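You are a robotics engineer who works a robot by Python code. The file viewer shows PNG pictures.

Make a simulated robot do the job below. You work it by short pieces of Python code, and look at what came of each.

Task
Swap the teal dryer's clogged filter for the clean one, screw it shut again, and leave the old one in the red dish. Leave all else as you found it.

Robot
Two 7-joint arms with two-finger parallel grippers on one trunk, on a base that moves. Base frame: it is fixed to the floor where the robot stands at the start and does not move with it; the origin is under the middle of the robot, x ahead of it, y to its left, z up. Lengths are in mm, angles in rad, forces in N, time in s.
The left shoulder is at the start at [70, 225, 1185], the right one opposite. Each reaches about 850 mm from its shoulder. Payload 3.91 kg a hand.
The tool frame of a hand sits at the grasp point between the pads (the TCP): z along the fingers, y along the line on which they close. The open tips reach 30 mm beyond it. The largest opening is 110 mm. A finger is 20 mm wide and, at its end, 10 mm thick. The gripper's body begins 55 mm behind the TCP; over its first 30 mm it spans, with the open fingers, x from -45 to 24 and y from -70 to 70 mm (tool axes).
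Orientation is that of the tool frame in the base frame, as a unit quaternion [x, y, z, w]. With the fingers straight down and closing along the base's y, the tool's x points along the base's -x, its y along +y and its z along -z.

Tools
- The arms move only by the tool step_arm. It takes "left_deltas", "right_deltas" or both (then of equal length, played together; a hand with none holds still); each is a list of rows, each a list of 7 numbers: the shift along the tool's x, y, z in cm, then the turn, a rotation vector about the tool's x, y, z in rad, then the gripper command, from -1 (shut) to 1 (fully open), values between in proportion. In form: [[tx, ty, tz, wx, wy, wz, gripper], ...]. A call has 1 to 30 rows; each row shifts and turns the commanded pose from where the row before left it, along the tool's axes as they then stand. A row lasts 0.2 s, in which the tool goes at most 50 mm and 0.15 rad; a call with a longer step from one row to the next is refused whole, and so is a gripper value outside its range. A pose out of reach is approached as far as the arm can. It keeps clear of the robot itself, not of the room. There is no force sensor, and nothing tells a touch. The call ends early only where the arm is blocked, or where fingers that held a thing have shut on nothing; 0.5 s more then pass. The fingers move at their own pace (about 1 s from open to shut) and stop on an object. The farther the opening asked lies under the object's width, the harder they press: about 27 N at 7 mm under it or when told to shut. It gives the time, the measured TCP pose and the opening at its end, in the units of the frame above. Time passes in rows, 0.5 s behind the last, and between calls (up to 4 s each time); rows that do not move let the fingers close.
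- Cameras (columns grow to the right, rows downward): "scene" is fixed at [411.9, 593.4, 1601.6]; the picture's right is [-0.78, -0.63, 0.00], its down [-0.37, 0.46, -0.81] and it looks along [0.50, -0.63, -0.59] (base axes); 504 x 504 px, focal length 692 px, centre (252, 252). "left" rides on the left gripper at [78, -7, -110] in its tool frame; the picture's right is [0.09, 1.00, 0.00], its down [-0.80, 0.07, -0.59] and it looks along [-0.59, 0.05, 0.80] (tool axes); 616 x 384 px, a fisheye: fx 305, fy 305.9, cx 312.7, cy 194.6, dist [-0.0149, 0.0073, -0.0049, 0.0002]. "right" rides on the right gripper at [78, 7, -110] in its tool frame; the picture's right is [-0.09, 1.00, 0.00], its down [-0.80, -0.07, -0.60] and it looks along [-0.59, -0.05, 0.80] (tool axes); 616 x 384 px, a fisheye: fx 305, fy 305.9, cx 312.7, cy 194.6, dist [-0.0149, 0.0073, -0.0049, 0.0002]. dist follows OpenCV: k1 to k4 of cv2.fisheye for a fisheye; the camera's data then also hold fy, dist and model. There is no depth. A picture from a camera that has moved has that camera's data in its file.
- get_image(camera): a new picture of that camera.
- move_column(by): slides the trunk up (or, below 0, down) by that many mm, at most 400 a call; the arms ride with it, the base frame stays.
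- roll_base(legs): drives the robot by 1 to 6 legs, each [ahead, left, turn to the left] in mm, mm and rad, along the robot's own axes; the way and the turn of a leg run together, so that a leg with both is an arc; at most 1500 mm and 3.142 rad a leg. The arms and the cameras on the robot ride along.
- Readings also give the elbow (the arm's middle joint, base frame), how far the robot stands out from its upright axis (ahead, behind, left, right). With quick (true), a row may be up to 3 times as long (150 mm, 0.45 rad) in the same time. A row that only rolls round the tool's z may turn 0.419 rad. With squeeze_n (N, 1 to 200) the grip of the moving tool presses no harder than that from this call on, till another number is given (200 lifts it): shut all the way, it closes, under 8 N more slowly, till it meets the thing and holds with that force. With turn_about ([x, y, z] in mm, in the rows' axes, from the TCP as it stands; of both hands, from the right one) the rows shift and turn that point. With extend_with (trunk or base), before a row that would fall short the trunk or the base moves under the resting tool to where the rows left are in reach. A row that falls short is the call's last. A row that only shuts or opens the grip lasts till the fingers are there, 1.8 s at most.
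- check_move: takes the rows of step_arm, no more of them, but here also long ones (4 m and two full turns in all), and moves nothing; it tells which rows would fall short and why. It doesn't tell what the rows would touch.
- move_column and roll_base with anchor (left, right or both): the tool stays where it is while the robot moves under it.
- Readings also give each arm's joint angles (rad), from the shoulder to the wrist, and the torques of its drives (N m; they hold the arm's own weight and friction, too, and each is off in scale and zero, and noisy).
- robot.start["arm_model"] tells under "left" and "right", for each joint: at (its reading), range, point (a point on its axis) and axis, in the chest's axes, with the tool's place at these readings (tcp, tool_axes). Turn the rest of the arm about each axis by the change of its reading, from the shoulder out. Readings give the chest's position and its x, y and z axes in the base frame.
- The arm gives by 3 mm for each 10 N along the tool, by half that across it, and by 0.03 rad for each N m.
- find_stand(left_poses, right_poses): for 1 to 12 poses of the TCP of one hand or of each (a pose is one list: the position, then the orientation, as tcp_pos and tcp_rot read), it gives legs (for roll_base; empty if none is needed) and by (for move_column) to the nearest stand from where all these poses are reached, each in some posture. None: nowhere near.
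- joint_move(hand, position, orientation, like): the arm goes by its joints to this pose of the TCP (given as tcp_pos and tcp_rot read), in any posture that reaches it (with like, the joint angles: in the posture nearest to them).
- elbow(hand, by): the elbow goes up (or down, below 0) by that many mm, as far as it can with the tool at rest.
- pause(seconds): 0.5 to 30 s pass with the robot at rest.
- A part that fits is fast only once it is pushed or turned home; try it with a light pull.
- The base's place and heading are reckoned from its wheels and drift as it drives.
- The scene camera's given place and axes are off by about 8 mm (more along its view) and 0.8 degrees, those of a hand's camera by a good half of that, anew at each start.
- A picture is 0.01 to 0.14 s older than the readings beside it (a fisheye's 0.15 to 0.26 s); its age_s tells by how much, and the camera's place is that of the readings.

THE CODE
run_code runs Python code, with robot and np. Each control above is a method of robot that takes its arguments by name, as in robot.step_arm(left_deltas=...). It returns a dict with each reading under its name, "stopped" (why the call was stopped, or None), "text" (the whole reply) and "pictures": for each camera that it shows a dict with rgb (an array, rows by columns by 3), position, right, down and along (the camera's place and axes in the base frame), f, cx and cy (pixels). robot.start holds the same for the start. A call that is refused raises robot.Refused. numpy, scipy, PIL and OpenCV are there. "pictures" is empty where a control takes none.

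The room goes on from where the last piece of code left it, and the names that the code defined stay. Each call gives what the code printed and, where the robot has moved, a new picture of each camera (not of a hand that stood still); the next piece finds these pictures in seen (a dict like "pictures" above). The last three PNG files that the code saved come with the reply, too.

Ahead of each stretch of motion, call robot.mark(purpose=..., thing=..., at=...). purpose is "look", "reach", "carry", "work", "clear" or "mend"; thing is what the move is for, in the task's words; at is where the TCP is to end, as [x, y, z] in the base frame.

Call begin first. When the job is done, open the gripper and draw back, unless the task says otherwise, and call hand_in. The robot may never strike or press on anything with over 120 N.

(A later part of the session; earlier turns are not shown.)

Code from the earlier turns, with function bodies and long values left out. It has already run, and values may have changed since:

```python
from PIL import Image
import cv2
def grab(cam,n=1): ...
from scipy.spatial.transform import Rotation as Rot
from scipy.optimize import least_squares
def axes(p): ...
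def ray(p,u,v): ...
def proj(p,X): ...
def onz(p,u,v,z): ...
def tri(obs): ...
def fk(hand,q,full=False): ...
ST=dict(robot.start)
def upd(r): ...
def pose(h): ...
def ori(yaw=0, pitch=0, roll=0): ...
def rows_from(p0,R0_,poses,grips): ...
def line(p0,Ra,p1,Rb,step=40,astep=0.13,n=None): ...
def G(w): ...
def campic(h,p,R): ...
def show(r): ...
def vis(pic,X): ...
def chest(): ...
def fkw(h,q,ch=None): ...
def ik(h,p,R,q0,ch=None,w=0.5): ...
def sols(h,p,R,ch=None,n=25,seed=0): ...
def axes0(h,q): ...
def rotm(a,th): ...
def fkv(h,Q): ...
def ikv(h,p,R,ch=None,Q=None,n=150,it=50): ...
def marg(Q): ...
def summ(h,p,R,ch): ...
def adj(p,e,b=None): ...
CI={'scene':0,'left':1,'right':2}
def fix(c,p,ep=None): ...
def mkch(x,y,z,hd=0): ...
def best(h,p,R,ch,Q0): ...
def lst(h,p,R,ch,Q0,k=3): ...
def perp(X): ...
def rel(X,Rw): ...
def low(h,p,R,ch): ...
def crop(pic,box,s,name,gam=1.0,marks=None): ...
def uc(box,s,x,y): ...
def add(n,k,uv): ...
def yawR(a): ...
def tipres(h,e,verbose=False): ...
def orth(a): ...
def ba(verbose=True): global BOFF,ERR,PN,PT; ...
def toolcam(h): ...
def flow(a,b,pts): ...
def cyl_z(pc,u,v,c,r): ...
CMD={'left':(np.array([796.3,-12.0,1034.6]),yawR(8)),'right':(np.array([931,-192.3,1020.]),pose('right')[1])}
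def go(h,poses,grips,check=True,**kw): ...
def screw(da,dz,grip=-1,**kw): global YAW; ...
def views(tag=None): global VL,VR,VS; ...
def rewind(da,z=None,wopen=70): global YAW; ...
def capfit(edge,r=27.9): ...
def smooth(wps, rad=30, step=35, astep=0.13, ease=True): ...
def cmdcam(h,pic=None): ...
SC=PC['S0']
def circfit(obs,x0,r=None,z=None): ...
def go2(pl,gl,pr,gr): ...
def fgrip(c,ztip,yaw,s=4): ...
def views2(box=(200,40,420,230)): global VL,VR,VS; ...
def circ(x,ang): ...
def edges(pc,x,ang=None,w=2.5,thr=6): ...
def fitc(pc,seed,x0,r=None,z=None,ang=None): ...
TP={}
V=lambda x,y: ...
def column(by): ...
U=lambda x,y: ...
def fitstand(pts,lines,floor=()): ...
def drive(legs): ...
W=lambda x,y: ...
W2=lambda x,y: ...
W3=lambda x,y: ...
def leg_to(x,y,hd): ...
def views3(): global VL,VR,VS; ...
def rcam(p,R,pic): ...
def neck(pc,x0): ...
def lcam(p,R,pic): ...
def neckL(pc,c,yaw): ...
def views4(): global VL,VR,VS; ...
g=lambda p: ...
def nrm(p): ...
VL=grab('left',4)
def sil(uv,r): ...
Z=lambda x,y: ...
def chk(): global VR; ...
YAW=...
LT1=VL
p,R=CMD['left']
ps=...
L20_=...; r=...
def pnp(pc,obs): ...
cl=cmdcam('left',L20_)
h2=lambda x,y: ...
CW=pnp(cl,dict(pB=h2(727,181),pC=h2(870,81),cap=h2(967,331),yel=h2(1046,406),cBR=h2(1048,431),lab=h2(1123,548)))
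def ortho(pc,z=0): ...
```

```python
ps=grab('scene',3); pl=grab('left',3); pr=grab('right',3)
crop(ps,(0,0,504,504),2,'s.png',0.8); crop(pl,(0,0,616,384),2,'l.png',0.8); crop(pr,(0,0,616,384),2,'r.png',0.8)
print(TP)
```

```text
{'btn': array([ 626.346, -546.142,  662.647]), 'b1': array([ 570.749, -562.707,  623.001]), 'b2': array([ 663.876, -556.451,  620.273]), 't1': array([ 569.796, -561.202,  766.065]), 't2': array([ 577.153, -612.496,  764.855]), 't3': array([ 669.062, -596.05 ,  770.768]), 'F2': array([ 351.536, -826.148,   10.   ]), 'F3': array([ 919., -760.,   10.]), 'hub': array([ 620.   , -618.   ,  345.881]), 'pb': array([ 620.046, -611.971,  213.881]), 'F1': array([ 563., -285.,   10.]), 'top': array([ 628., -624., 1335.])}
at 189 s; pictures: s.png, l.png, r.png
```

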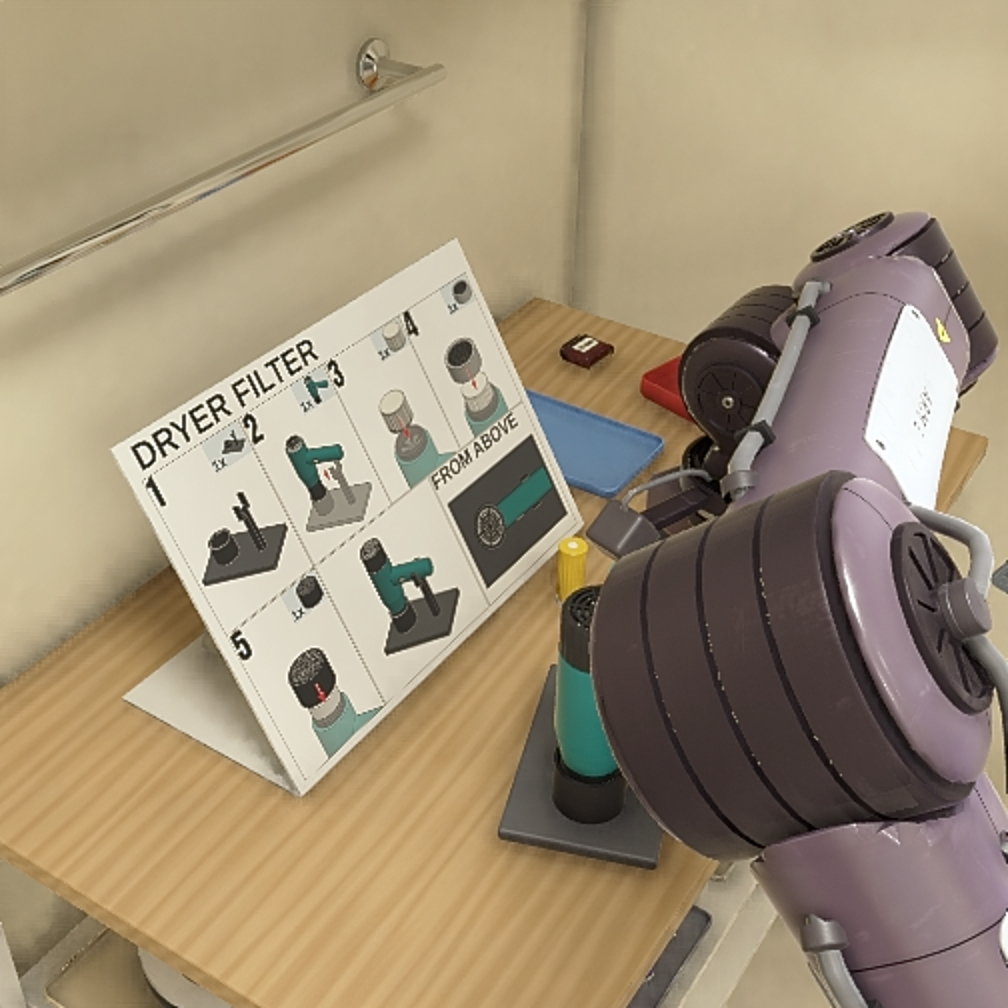

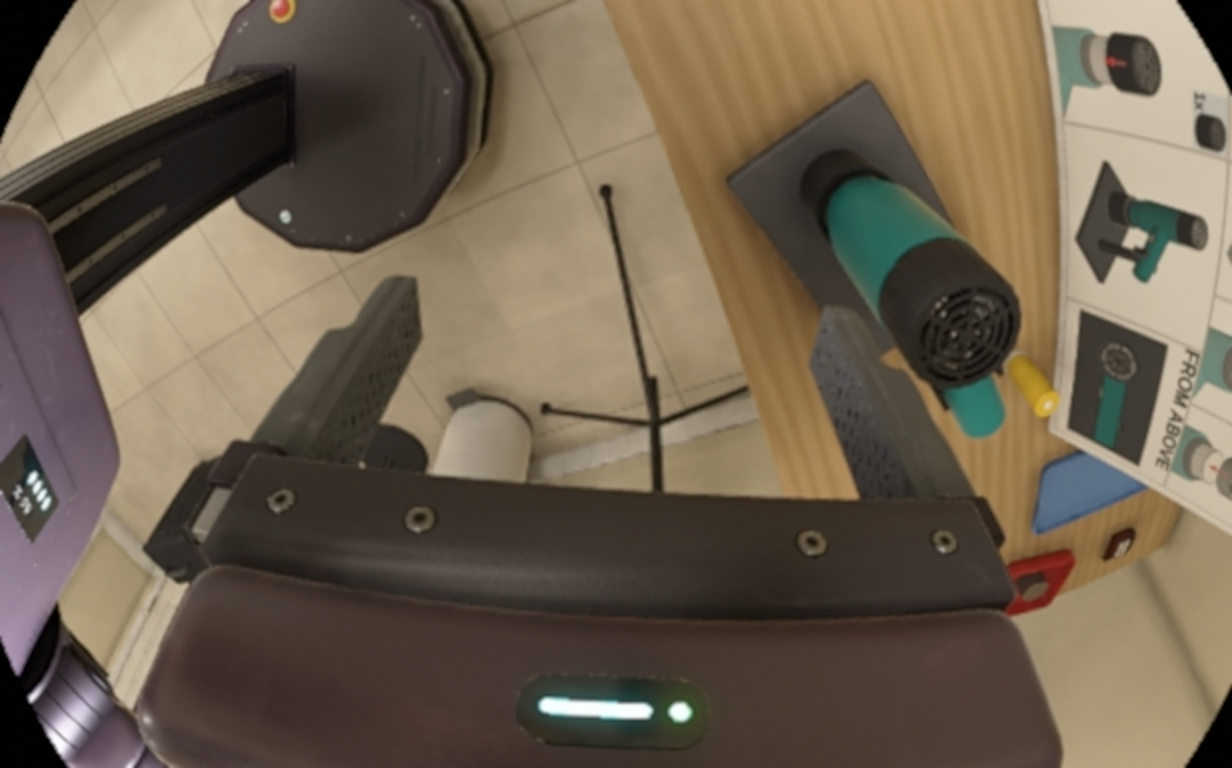

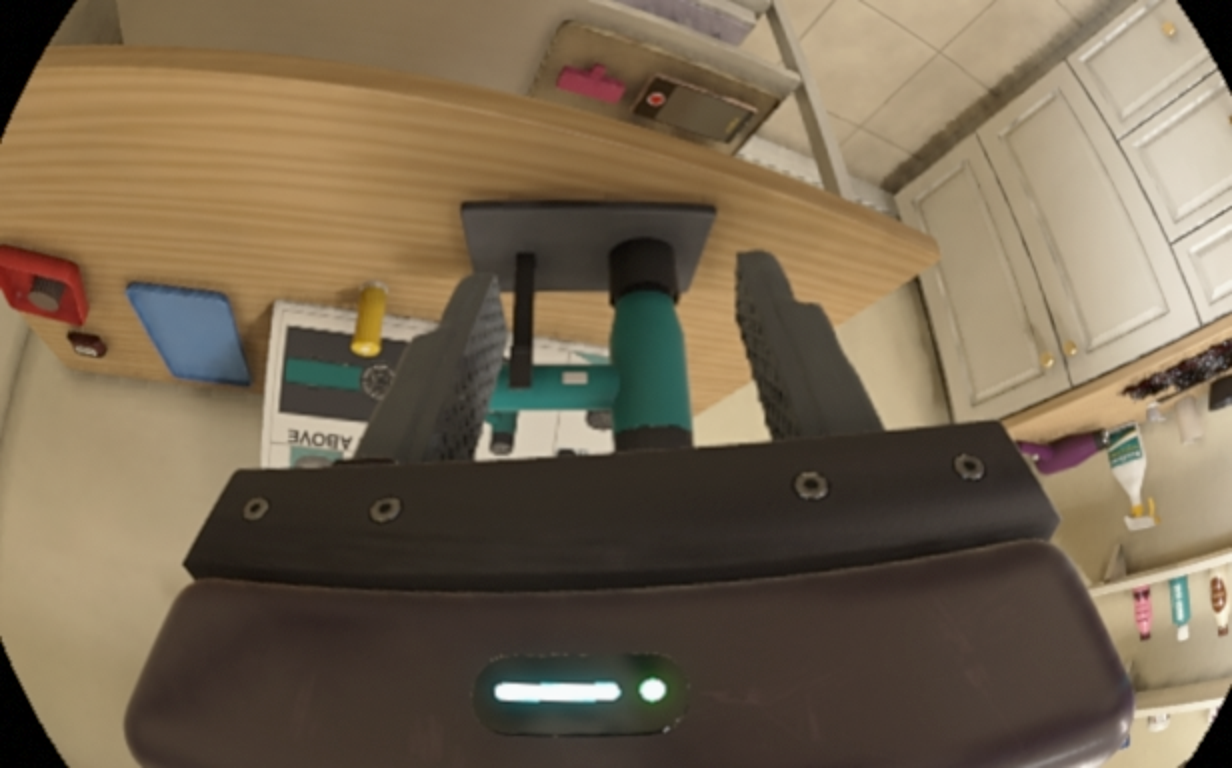

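```python
POLE=np.array([565,-546,950.])
def simpath(h,poses):
    q=np.array([ST[h+'_joint angles']])
    for i,(p,R) in enumerate(poses):
        Q,E=ikv(h,p,R,Q=q,it=30)
        if not len(Q): print(i,'fail'); continue
        q=Q[:1]; print(i,p.round(),q[0].round(2),E[0].round())
for yw,pt in((-45,90),(-35,90)):
    R=ori(yw,pt); pre=POLE-120*R.apply([0,0,1])
    poses=smooth([CMD['right'],(np.array([520,-380,975.]),ori(yw+25,75)),(pre,R)],rad=60)
    print(yw,pre,len(poses)); simpath('right',poses)
    rows=np.round(rows_from(*CMD['right'],poses,[G(90)]*len(poses)),6).tolist()
    print(robot.check_move(right_deltas=rows)['text'])
```

```text
-45 [ 480.147 -461.147  950.   ] 16
0 [ 568. -192. 1028.] [ 1.89  0.99 -1.47  1.98 -1.24  0.28  1.67] [ 197. -392. 1166.]
1 [ 564. -205. 1025.] [ 1.86  1.07 -1.47  2.03 -1.19  0.22  1.7 ] [ 177. -397. 1158.]
2 [ 559. -225. 1019.] [ 1.83  1.18 -1.47  2.1  -1.11  0.13  1.73] [ 147. -401. 1145.]
3 [ 554. -245. 1013.] [ 1.79  1.28 -1.47  2.17 -1.03  0.03  1.75] [ 118. -401. 1134.]
4 [ 549. -264. 1008.] [ 1.75  1.38 -1.49  2.22 -0.93 -0.06  1.75] [  90. -398. 1124.]
5 [ 544. -284. 1002.] [ 1.71  1.47 -1.51  2.26 -0.81 -0.15  1.74] [  64. -392. 1117.]
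6 [ 539. -304.  997.] [ 1.66  1.55 -1.54  2.29 -0.68 -0.24  1.72] [  42. -385. 1112.]
7 [ 534. -323.  991.] [ 1.61  1.61 -1.59  2.31 -0.52 -0.33  1.68] [  23. -378. 1109.]
8 [ 529. -341.  986.] [ 1.56  1.66 -1.65  2.33 -0.35 -0.42  1.63] [  10. -372. 1107.]
9 [ 525. -357.  982.] [ 1.52  1.69 -1.71  2.34 -0.15 -0.5   1.57] [   3. -369. 1107.]
10 [ 519. -373.  977.] [ 1.46  1.69 -1.78  2.33  0.07 -0.58  1.49] [   2. -368. 1106.]
11 [ 509. -399.  969.] [ 1.41  1.68 -1.85  2.3   0.31 -0.64  1.36] [   4. -369. 1105.]
12 [ 499. -422.  962.] [ 1.36  1.64 -1.91  2.26  0.56 -0.69  1.23] [  15. -374. 1102.]
13 [ 490. -442.  956.] [ 1.31  1.57 -1.97  2.2   0.82 -0.74  1.11] [  32. -382. 1096.]
14 [ 483. -455.  952.] [ 1.28  1.51 -2.    2.16  0.99 -0.78  1.03] [  47. -387. 1090.]
15 [ 480. -461.  950.] [ 1.27  1.48 -2.01  2.13  1.08 -0.79  1.  ] [  55. -389. 1087.]
every row is in reach
-35 [ 466.702 -477.171  950.   ] 15
0 [ 567. -193. 1028.] [ 1.88  1.   -1.47  1.98 -1.23  0.28  1.67] [ 195. -393. 1166.]
1 [ 564. -207. 1024.] [ 1.86  1.08 -1.47  2.03 -1.18  0.22  1.68] [ 173. -398. 1156.]
2 [ 558. -229. 1018.] [ 1.81  1.2  -1.46  2.1  -1.08  0.14  1.69] [ 139. -401. 1141.]
3 [ 552. -251. 1011.] [ 1.77  1.32 -1.47  2.16 -0.98  0.07  1.69] [ 105. -400. 1129.]
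4 [ 547. -274. 1005.] [ 1.72  1.43 -1.49  2.21 -0.85 -0.01  1.67] [  74. -395. 1119.]
5 [ 541. -296.  999.] [ 1.67  1.53 -1.52  2.24 -0.71 -0.08  1.64] [  46. -387. 1113.]
6 [ 536. -318.  993.] [ 1.61  1.62 -1.57  2.26 -0.54 -0.14  1.6 ] [  22. -378. 1109.]
7 [ 530. -339.  987.] [ 1.57  1.68 -1.63  2.27 -0.36 -0.19  1.56] [   4. -369. 1108.]
8 [ 524. -357.  982.] [ 1.52  1.72 -1.7   2.28 -0.17 -0.24  1.51] [  -7. -363. 1108.]
9 [ 517. -376.  976.] [ 1.48  1.75 -1.77  2.27  0.02 -0.29  1.46] [ -13. -360. 1108.]
10 [ 505. -405.  969.] [ 1.44  1.76 -1.84  2.24  0.21 -0.34  1.39] [ -17. -357. 1109.]
11 [ 492. -430.  962.] [ 1.4   1.75 -1.91  2.21  0.4  -0.39  1.32] [ -15. -358. 1108.]
12 [ 480. -454.  956.] [ 1.37  1.72 -1.97  2.17  0.6  -0.44  1.26] [  -8. -363. 1106.]
13 [ 471. -469.  952.] [ 1.35  1.68 -2.02  2.14  0.74 -0.47  1.22] [   0. -367. 1104.]
14 [ 467. -477.  950.] [ 1.34  1.67 -2.03  2.12  0.8  -0.49  1.21] [   5. -370. 1102.]
every row is in reach
at 189 s; pictures: scene
```

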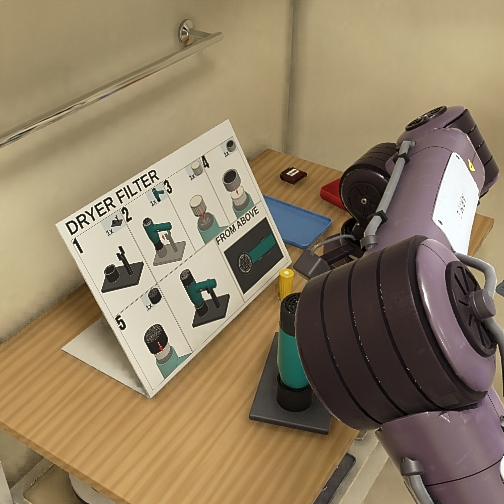

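```python
RP=ori(-33,90); pre=POLE-110*RP.apply([0,0,1])
poses=smooth([CMD['right'],(np.array([520,-370,975.]),ori(-8,74)),(pre,RP)],rad=80)
poses+=poses[-1:]
robot.mark(purpose='mend',thing='light stand that the elbow shifted',at=POLE.tolist())
r=go('right',poses,G(80))
pr=grab('right',3); pl=grab('left',3); crop(pr,(0,0,616,384),2,'r.png',0.8,marks=proj(cmdcam('right'),np.array([[565,-546,z] for z in range(800,1340,30)],float)))
```

```text
stopped None | tcp [470.4, -485.3, 949.6] err [-2.3  0.8 -0.4] rot err [ 0.004 -0.005 -0.002] w 80.1 
 q [1.299, 1.681, -1.983, 2.094, 0.777, -0.435, 1.241] tau [5.66, 1.4, 7.76, 1.54, 1.82, 0.27, 0.09] elbow [3.4, -367.1, 1104.5] chest [175.4, 129.5, 1109.3]
at 192 s; pictures: scene, right, r.png
```

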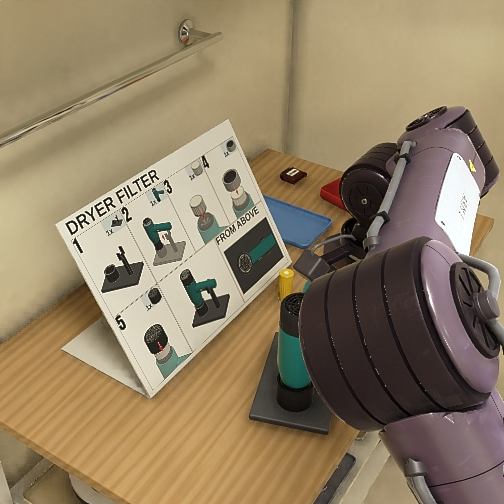

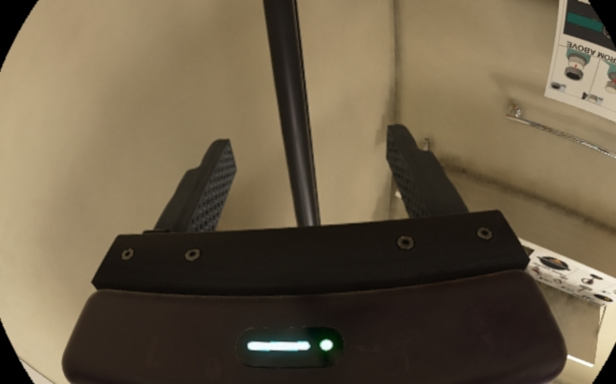

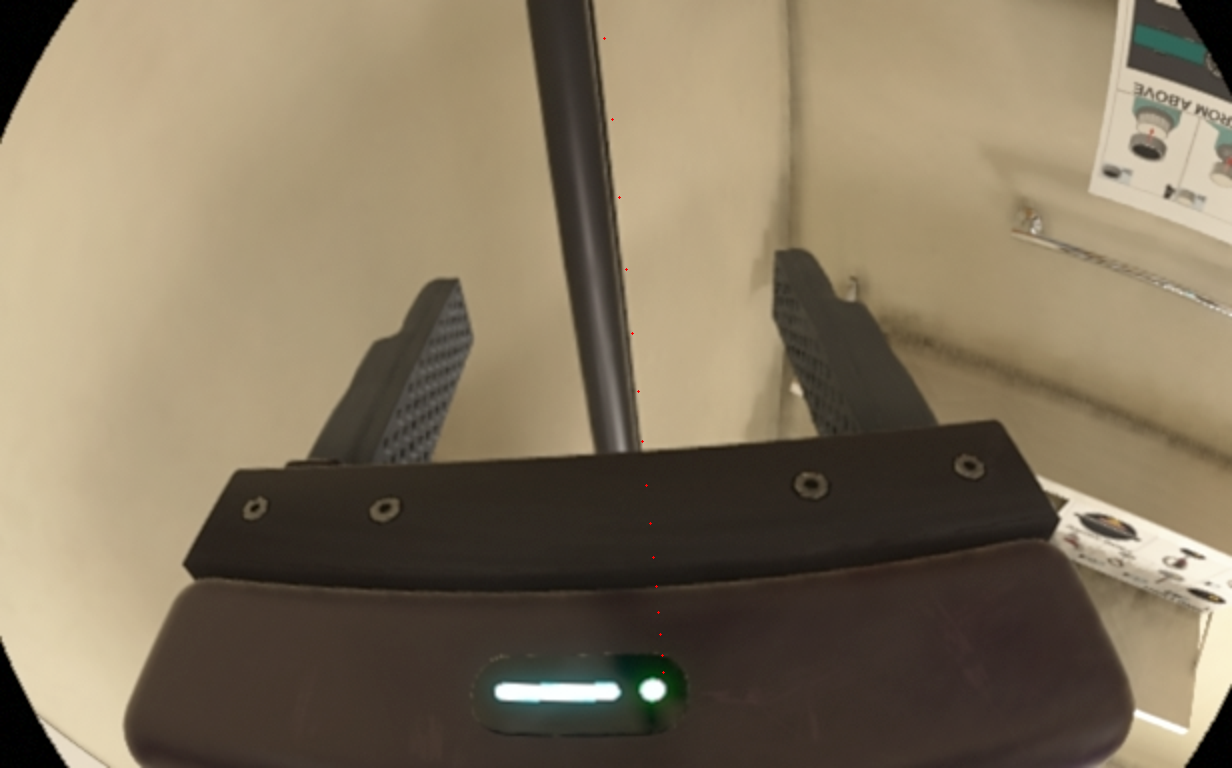

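```python
cr=adj(campic('right',*pose('right')),ERR[CI['right']]); cl=cmdcam('left',pl); PR1=pr; CR1=cr
def az(c,u,v): d=ray(c,u,v); return np.degrees(np.arctan2(d[1],d[0]))
g=pr['rgb'].mean(2)
for v in (10,50,100,150,200):
    print(v,np.round(g[v,260:325]).astype(int).tolist())
    row=g[v,250:335]; th=(row[:5].mean()+row.min())/2; idx=np.where(row<th)[0]+250
    print('   ',idx[0]-.5,idx[-1]+.5,az(cr,idx[0]-.5,v),az(cr,idx[-1]+.5,v))
gl=pl['rgb'].mean(2)
for v in (220,230,240):
    row=gl[v,320:338]; w=np.clip(np.median(row)-row,0,None); u=320+(w*np.arange(18)).sum()/w.sum(); print(v,u,az(cl,u,v),az(CW,u,v))
print(cr['position'],cl['position'],CW['position'])
crop(pr,(240,0,360,230),4,'r.png',0.6)
```

```text
10 [122, 124, 124, 108, 71, 37, 28, 27, 28, 27, 28, 29, 29, 29, 30, 31, 31, 32, 32, 32, 32, 32, 31, 31, 30, 29, 29, 29, 29, 28, 28, 29, 36, 54, 63, 33, 28, 73, 116, 136, 137, 136, 136, 137, 137, 137, 138, 138, 138, 140, 139, 139, 141, 140, 141, 141, 142, 142, 142, 142, 143, 143, 144, 144, 144]
    263.5 297.5 -41.555740342324206 -35.57148533980018
50 [129, 128, 129, 130, 131, 132, 132, 135, 132, 104, 61, 34, 28, 29, 30, 29, 29, 29, 29, 31, 32, 33, 36, 40, 42, 42, 40, 38, 36, 34, 33, 32, 31, 32, 29, 29, 31, 39, 50, 48, 27, 39, 95, 143, 146, 144, 143, 143, 144, 143, 143, 144, 144, 144, 145, 145, 146, 146, 146, 146, 146, 146, 146, 147, 147]
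    269.5 301.5 -41.415982729666 -35.582166026596425
100 [130, 131, 130, 131, 132, 132, 133, 133, 133, 133, 134, 134, 134, 135, 136, 135, 121, 73, 36, 29, 28, 28, 29, 30, 30, 31, 32, 37, 43, 53, 64, 69, 65, 57, 48, 43, 39, 36, 34, 32, 31, 30, 32, 44, 48, 39, 44, 98, 141, 158, 158, 156, 156, 156, 156, 156, 155, 156, 157, 156, 156, 156, 156, 156, 157]
    276.5 306.5 -41.39945382242489 -35.585604500689186
150 [128, 128, 129, 129, 129, 130, 130, 130, 130, 129, 130, 132, 132, 131, 131, 131, 131, 131, 131, 130, 130, 131, 133, 131, 99, 61, 37, 30, 30, 31, 32, 34, 36, 40, 48, 56, 68, 81, 90, 83, 71, 59, 52, 44, 39, 37, 34, 35, 42, 54, 62, 47, 77, 124, 147, 149, 147, 147, 148, 147, 148, 147, 148, 148, 148]
    284.5 312.5 -41.26177475732265 -35.364801686650345
200 [111, 112, 113, 115, 115, 114, 115, 116, 116, 116, 118, 119, 120, 121, 121, 120, 122, 123, 123, 125, 126, 126, 128, 128, 130, 130, 131, 132, 133, 135, 137, 135, 112, 76, 45, 34, 34, 35, 35, 39, 46, 54, 61, 64, 73, 86, 98, 102, 94, 76, 55, 42, 38, 39, 49, 63, 55, 70, 128, 152, 157, 156, 156, 155, 155]
    293.5 317.5 -40.957623241551616 -35.3148863796465
220 327.15589353612165 -101.72892851369136 -101.54671473528008
230 327.74435590969455 -101.66994770271803 -101.50435989948137
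240 328.0221031480241 -101.69477398698491 -101.5449544591628
[ 383.463 -420.111  876.484] [ 701.331  129.896 1186.726] [ 696.402  129.184 1186.715]
at 192 s; pictures: r.png
```

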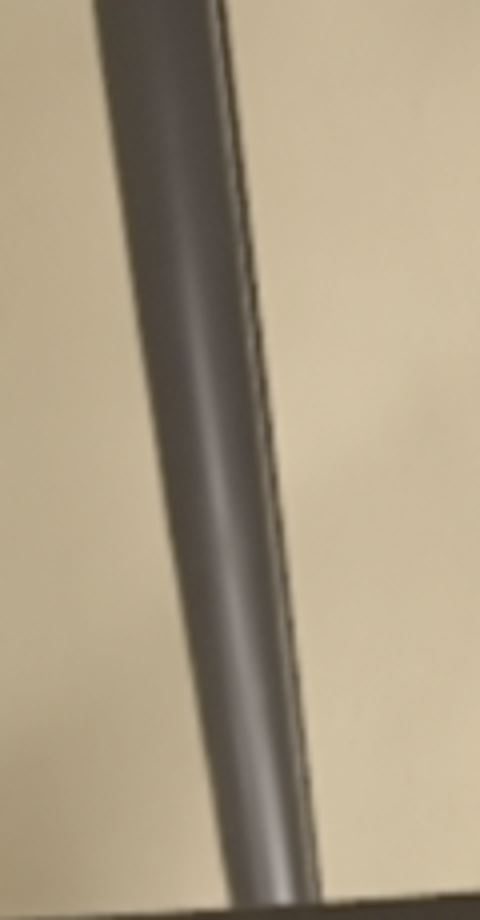

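```python
POLE=np.array([559.5,-561,950.]); PL0=pl
zt=RP.apply([0,0,1])
poses=smooth([CMD['right'],(POLE-50*zt,RP),(POLE,RP)],rad=30,step=25)
poses+=poses[-1:]
robot.mark(purpose='mend',thing='light stand that the elbow shifted',at=POLE.tolist())
r=go('right',poses,[G(w) for w in np.linspace(75,44,len(poses))])
pr=grab('right',3); cr=adj(campic('right',*pose('right')),ERR[CI['right']])
crop(pr,(0,0,616,384),2,'r.png',0.6,marks=proj(cr,np.array([[*pose('right')[0][:2],z] for z in range(860,1000,10)],float)))
```

```text
stopped None | tcp [556.2, -561.3, 948.3] err [-3.3 -0.3 -1.7] rot err [ 0.002 -0.004  0.006] w 44.0 
 q [1.414, 1.407, -1.953, 1.691, 0.576, -0.41, 1.478] tau [9.87, 1.11, 9.45, 0.57, 1.84, 0.16, 0.11] elbow [81.8, -397.6, 1093.9] chest [177.5, 128.3, 1111.8]
at 195 s; pictures: scene, right, r.png
```

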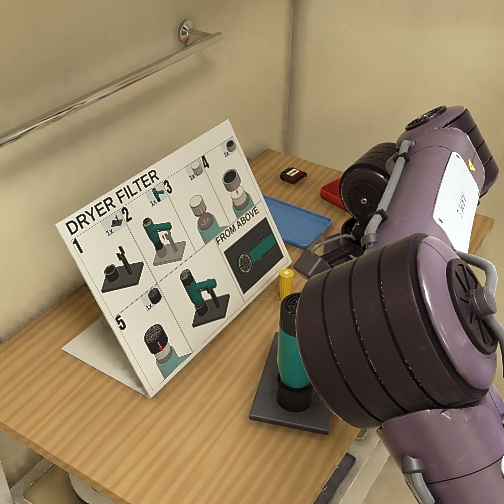

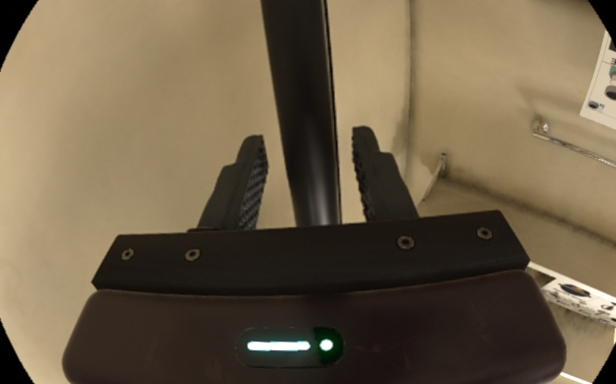

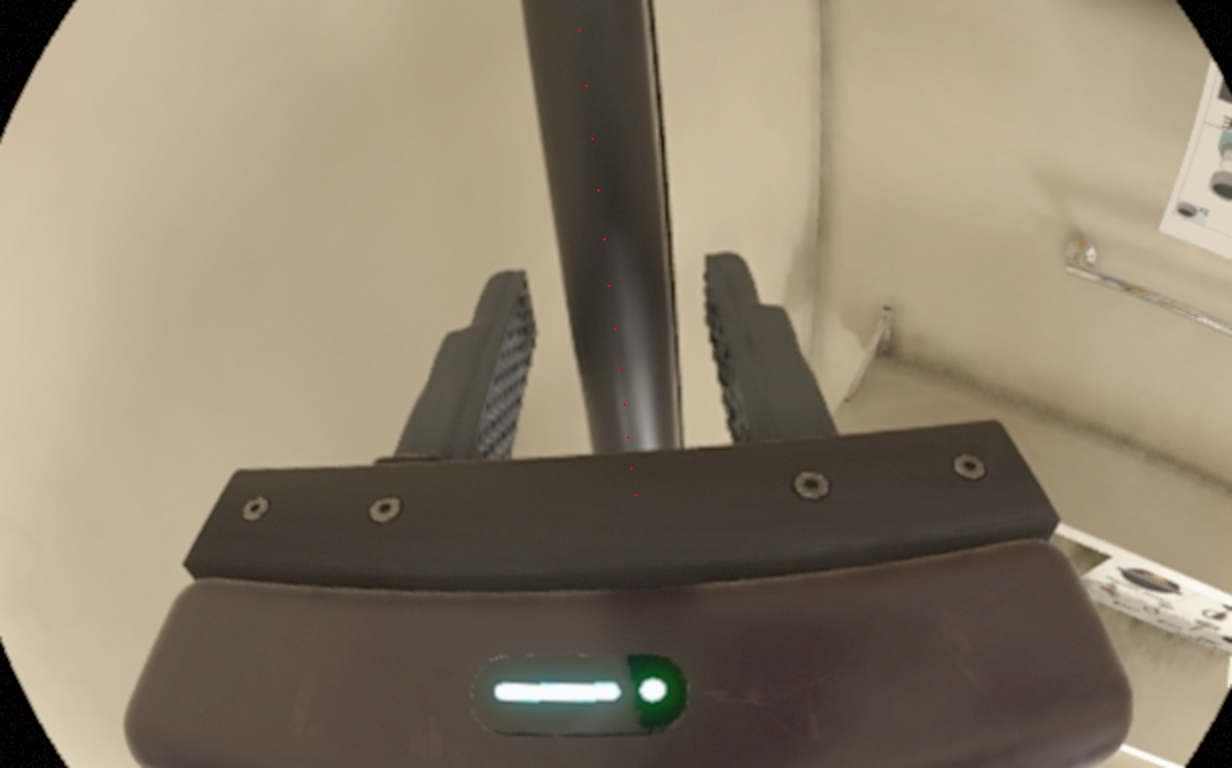

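```python
PL0=grab('left',3); PR2=pr
robot.mark(purpose='mend',thing='light stand that the elbow shifted',at=(POLE+[0,0,12]).tolist())
r=go('right',[(POLE,RP)]*2,-1,squeeze_n=200)
if 14<r['right_gripper_width']<30:
    r=go('right',[(POLE+[0,0,z],RP) for z in (2,5,9,12,12)],-1)
pl=grab('left',3)
print(flow(PL0,pl,[(302.5,94.5),(272.5,204),(327,211),(327,190),(289,81),(226,199)]))
crop(pl,(200,50,420,260),4,'l.png',0.8)
```

```text
stopped None | tcp [558.7, -558.3, 950.0] err [-0.8  2.7  0. ] rot err [-0.005 -0.005 -0.002] w 23.7 
 q [1.412, 1.407, -1.951, 1.693, 0.576, -0.405, 1.47] tau [10.08, 2.37, 9.26, -1.52, 2.03, -0.4, 0.18] elbow [81.8, -397.6, 1093.9] chest [177.3, 129.9, 1109.6]
stopped None | tcp [558.4, -558.2, 950.4] err [ -1.1   2.8 -11.6] rot err [-0.01   0.017 -0.001] w 23.6 
 q [1.422, 1.426, -1.939, 1.716, 0.536, -0.407, 1.471] tau [17.74, 3.36, 18.46, -1.14, 5.53, -0.23, -0.07] elbow [75.9, -395.4, 1093.7] chest [178.9, 127.2, 1111.2]
[[0.084 0.151]
 [0.021 0.201]
 [0.039 0.327]
 [0.035 0.262]
 [0.101 0.158]
 [0.076 0.097]]
at 197 s; pictures: scene, right, l.png
```

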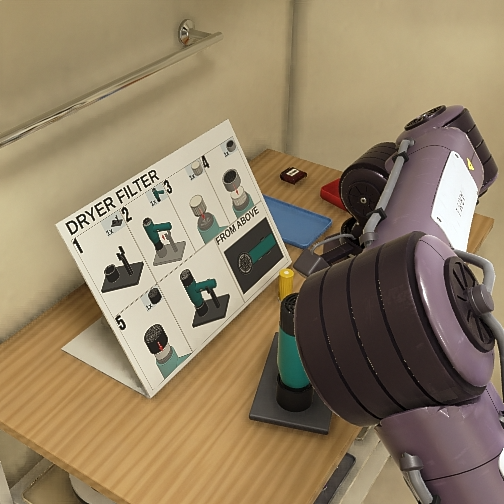

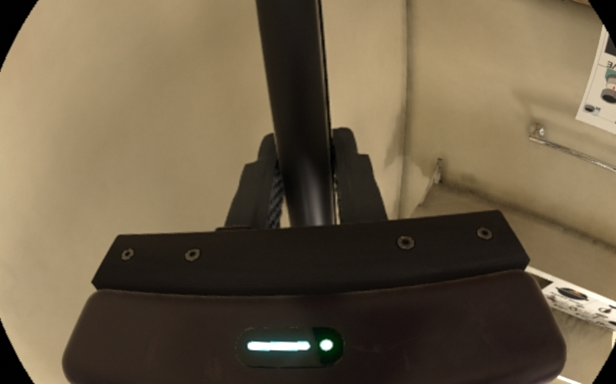

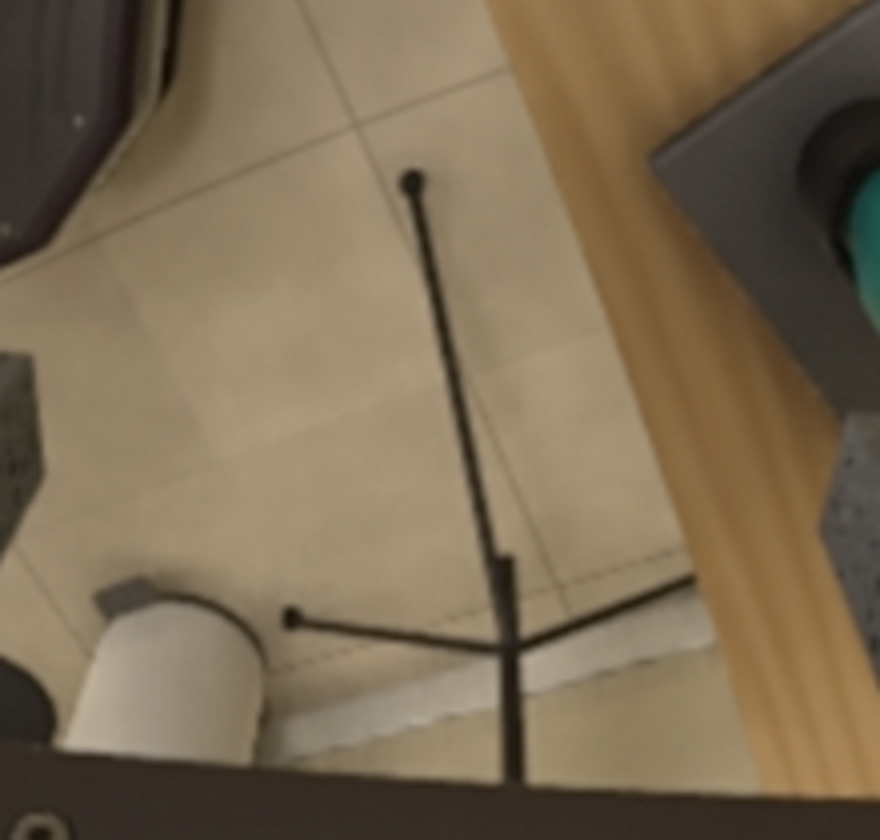

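```python
TAU0=np.array([10.0,1.7,9.35,-0.5,1.93,-0.1,0.14])
def wrench(h='right',t0=TAU0):
    q=np.array([ST[h+'_joint angles']]); a,b,pts,ax=fkv(h,q); cp,cR=chest()
    J=np.concatenate([np.cross(ax,a[:,None]-pts)/1000,ax],2)[0]
    dt=np.array(ST[h+'_joint torques'])-t0
    F=np.linalg.lstsq(J[:,:3],dt,rcond=None)[0]
    W=np.linalg.lstsq(J,dt,rcond=None)[0]
    print('F',(cR@F).round(1),'| full',(cR@W[:3]).round(1),(cR@W[3:]).round(2))
wrench()
robot.mark(purpose='mend',thing='light stand that the elbow shifted',at=(POLE+[0,0,8]).tolist())
RL=ori(-33,91)
r=go('right',[(POLE+[0,0,z],RL) for z in (15,18,21,21)],-1); wrench()
pl=grab('left',3)
print(flow(PL0,pl,[(302.5,94.5),(272.5,204),(327,211),(327,190),(289,81),(226,199)]))
```

```text
F [-1.2 -1.1 15.5] | full [-1.2 -0.6 16.6] [ 0.18  0.44 -0.22]
stopped None | tcp [557.5, -561.7, 965.1] err [-2.  -0.7 -5.9] rot err [-0.007  0.008  0.002] w 23.6 
 q [1.431, 1.438, -1.922, 1.728, 0.539, -0.407, 1.463] tau [18.65, 1.93, 19.93, -0.02, 6.15, -0.04, 0.22] elbow [71.7, -394.6, 1094.5] chest [179.4, 127.1, 1110.7]
F [ 0.2  0.6 17.5] | full [ 0.8  1.5 17.8] [ 0.31  0.06 -0.68]
[[ 0.974  0.517]
 [-0.282  0.131]
 [ 0.103  0.577]
 [ 0.253  0.644]
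 [-0.072  0.041]
 [ 0.223  0.013]]
at 199 s; pictures: scene, right
```

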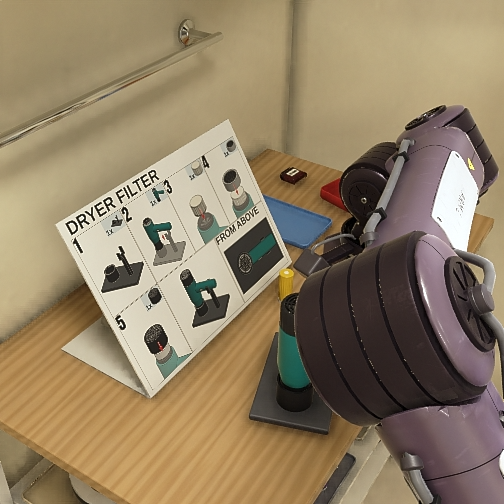

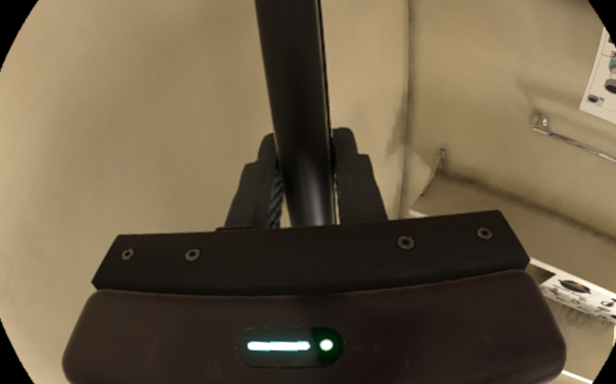

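```python
TGT=POLE+[58,-60,0]; RT=ori(-23.6,90.7)
poses=smooth([CMD['right'],(TGT+[0,0,16],RT)],step=7.5)
poses+=poses[-1:]*2
robot.mark(purpose='mend',thing='light stand that the elbow shifted',at=TGT.tolist())
r=go('right',poses,-1); wrench()
pl=grab('left',3)
print(flow(PL0,pl,[(289,81),(226,199)]))
crop(pl,(200,50,420,260),4,'l.png',0.8,marks=proj(CW,np.array([TP[k] for k in('F1','F2','hub','pb')])))
CW['rgb']=pl['rgb']; Image.fromarray(ortho(CW)).save('o.png')
```

```text
stopped None | tcp [611.0, -619.0, 981.3] err [-6.5  2.  15.3] rot err [ 0.003 -0.033  0.011] w 22.2 
 q [1.459, 1.225, -1.916, 1.285, 0.485, -0.072, 1.665] tau [8.63, -0.85, 5.0, -2.32, -0.82, -0.25, -0.25] elbow [136.2, -403.9, 1089.2] chest [174.7, 133.3, 1110.3]
F [ 14.4 -10.9  -8.2] | full [ 13.1 -10.7  -4.8] [-0.26  1.84  0.66]
[[-4.217  7.198]
 [ 0.313 -0.203]]
at 202 s; pictures: scene, right, l.png, o.png
```

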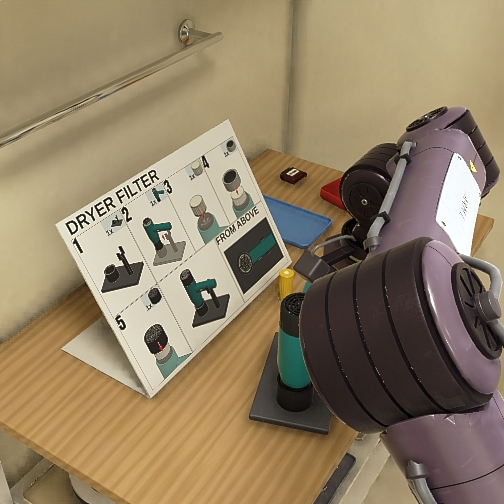

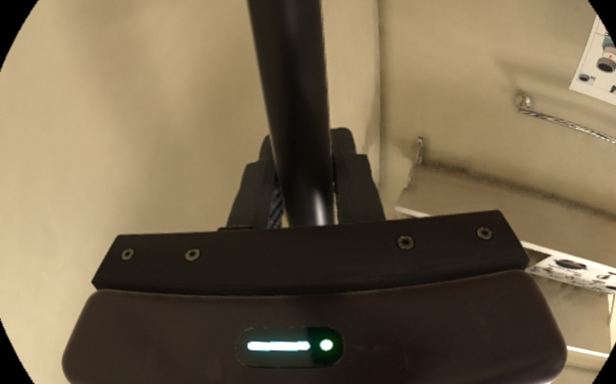

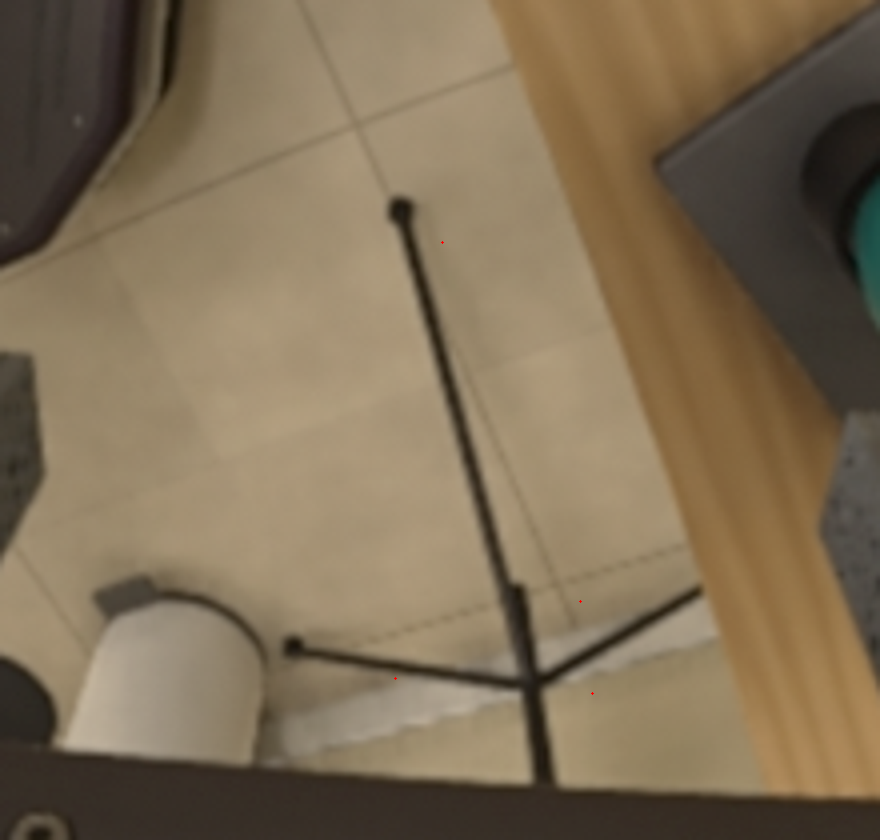

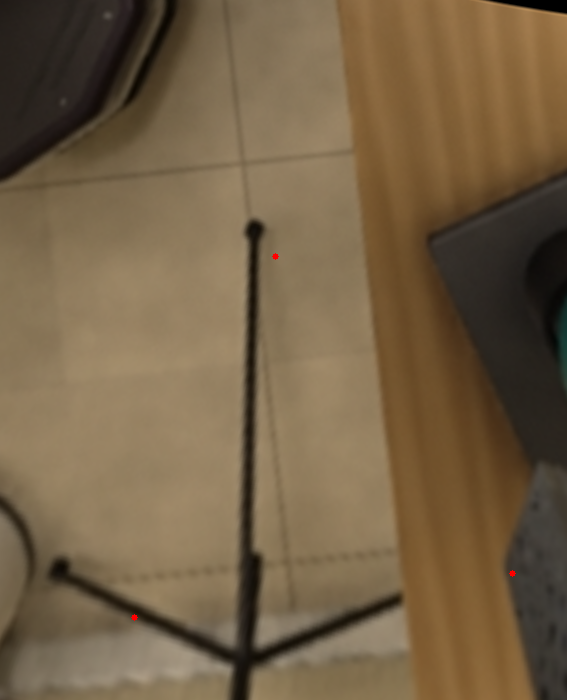

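```python
pl=grab('left',4); pr=grab('right',3); PL1=pl
print('bg flow',flow(PL0,pl,[(226,199),(219,80),(240,205),(285,235),(262,40)]))
def blob(p,u,v,r=4):
    g=p['rgb'].mean(2); u0,v0=int(round(u)),int(round(v)); a=g[v0-r:v0+r+1,u0-r:u0+r+1]; w=np.clip((np.median(a)+a.min())/2-a,0,None); yy,xx=np.mgrid[-r:r+1,-r:r+1]
    return np.array([u0+(w*xx).sum()/w.sum(),v0+(w*yy).sum()/w.sum()])
A={'F1':blob(PL0,302.5,94.5),'F2':blob(PL0,272.5,204),'hub':np.array([327,211.5]),'pb':np.array([325.5,188.8])}
B={'F1':blob(pl,299.6,102),'F2':blob(pl,273,211),'hub':np.array([332.3,220.8]),'pb':np.array([328.5,196.2])}
print(A,B)
M={k:onz(CW,*A[k],10) for k in('F1','F2')}
c=np.array([554.,-559])
for k in('hub','pb'):
    d=ray(CW,*A[k]); t=(c-CW['position'][:2])@d[:2]/(d[:2]@d[:2]); M[k]=CW['position']+t*d
M['F3']=np.r_[3*c-M['F1'][:2]-M['F2'][:2],10]; M['grip']=np.r_[c,950]; M['top']=np.r_[c,1500]
print({k:v.round() for k,v in M.items()},[np.linalg.norm(M[k][:2]-c).round() for k in('F1','F2','F3')])
def fit2(B,tcp):
    T=lambda x,X: Rot.from_rotvec(x[3:]).apply(X-M['grip'])+M['grip']+x[:3]
    f=lambda x: np.concatenate([proj(CW,T(x,M[k]))[0]-B[k] for k in B]+[(T(x,M['grip'])-(np.array(tcp)-[5,1,0]))*[.5,.5,.1]])
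    s=least_squares(f,np.zeros(6),x_scale=[10,10,10,.01,.01,.01]); print('shift',s.x[:3].round(),'rot',np.degrees(s.x[3:]).round(1),'res',s.fun.round(1)); print({k:T(s.x,v).round().tolist() for k,v in M.items()}); return s.x
x=fit2(B,ST['right_tcp_pos'])
crop(pr,(0,0,616,384),2,'r.png',0.6); crop(pl,(260,150,420,260),7,'l.png',0.8)
```

```text
bg flow [[ 0.437 -0.262]
 [ 0.057 -0.185]
 [ 0.011 -0.24 ]
 [-2.641  0.116]
 [-1.095 -3.205]]
{'F1': array([302.585,  95.329]), 'F2': array([272.746, 203.969]), 'hub': array([327. , 211.5]), 'pb': array([325.5, 188.8])} {'F1': array([299.955, 102.656]), 'F2': array([273.392, 211.518]), 'hub': array([332.3, 220.8]), 'pb': array([328.5, 196.2])}
{'F1': array([ 552., -216.,   10.]), 'F2': array([ 258., -702.,   10.]), 'hub': array([ 557., -560.,  330.]), 'pb': array([ 555., -559.,  186.]), 'F3': array([ 853., -759.,   10.]), 'grip': array([ 554., -559.,  950.]), 'top': array([ 554., -559., 1500.])} [np.float64(343.0), np.float64(329.0), np.float64(359.0)]
shift [ 52. -61.  25.] rot [3.1 3.4 1.5] res [-0.2 -0.3 -0.2  0.1  0.7  0.2 -0.1  0.2 -0.1  0.1 -0.7]
{'F1': [539.0, -227.0, 57.0], 'F2': [258.0, -721.0, 47.0], 'hub': [571.0, -587.0, 356.0], 'pb': [561.0, -579.0, 213.0], 'F3': [853.0, -760.0, 9.0], 'grip': [606.0, -620.0, 975.0], 'top': [639.0, -649.0, 1523.0]}
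at 202 s; pictures: r.png, l.png
```

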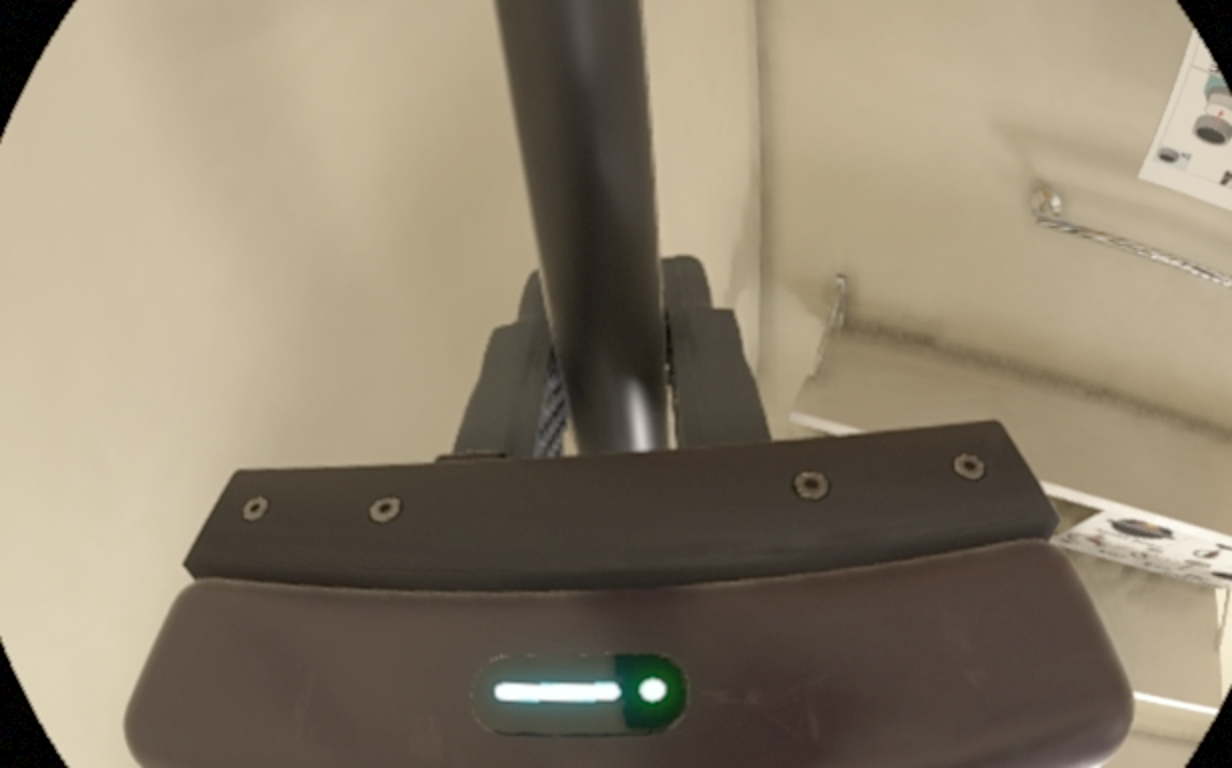

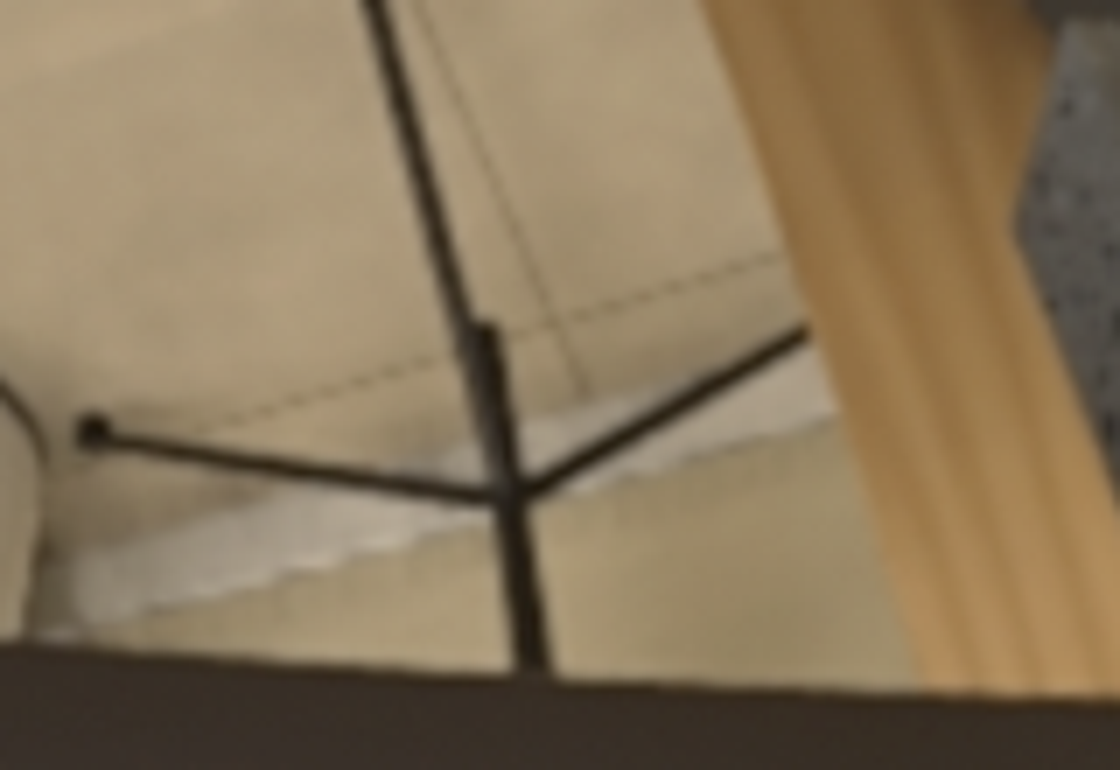

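```python
robot.mark(purpose='mend',thing='light stand that the elbow shifted',at=TGT.tolist())
P1=TGT+[-2,1,45]
poses=smooth([CMD['right'],(P1,ori(-20,95))],step=5)
poses+=poses[-1:]*2
r=go('right',poses,-1); wrench()
pl=grab('left',3)
def track(p0,B0,p1):
    fl=flow(p0,p1,[B0[k] for k in B0]); B1={k:B0[k]+fl[i] for i,k in enumerate(B0)}
    for k in('F1','F2'): B1[k]=blob(p1,*(B1[k]-[0,.6]))
    return B1
B2=track(PL1,B,pl); PL2=pl; print(B2); x=fit2(B2,ST['right_tcp_pos'])
crop(pl,(200,50,420,260),4,'l.png',0.8,marks=list(B2.values())+list(proj(CW,np.array([TP[k] for k in('F1','F2','hub')]))))
```

```text
stopped None | tcp [611.4, -620.1, 988.7] err [-4.1 -0.1 -6.3] rot err [-0.004 -0.001  0.007] w 22.0 
 q [1.443, 1.236, -1.899, 1.265, 0.536, 0.021, 1.667] tau [22.98, 0.68, 19.69, -2.55, 5.98, -0.64, -0.17] elbow [128.4, -398.8, 1089.6] chest [177.1, 126.4, 1109.8]
F [ 9.1 -6.3 18.1] | full [ 8.6 -6.1 19.9] [0.01 0.94 0.19]
{'F1': array([296.35 , 106.694]), 'F2': array([274.708, 215.484]), 'hub': array([331.169, 222.789]), 'pb': array([326.921, 198.333])}
shift [ 52. -62.  26.] rot [2.6 3.8 3.5] res [-0.5 -0.5 -0.6  0.1  0.9  0.3  0.5  0.4 -0.2  0.1 -1.3]
{'F1': [519.0, -239.0, 55.0], 'F2': [255.0, -742.0, 52.0], 'hub': [566.0, -595.0, 357.0], 'pb': [555.0, -588.0, 215.0], 'F3': [851.0, -761.0, 10.0], 'grip': [606.0, -621.0, 976.0], 'top': [643.0, -644.0, 1524.0]}
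at 204 s; pictures: scene, right, l.png
```

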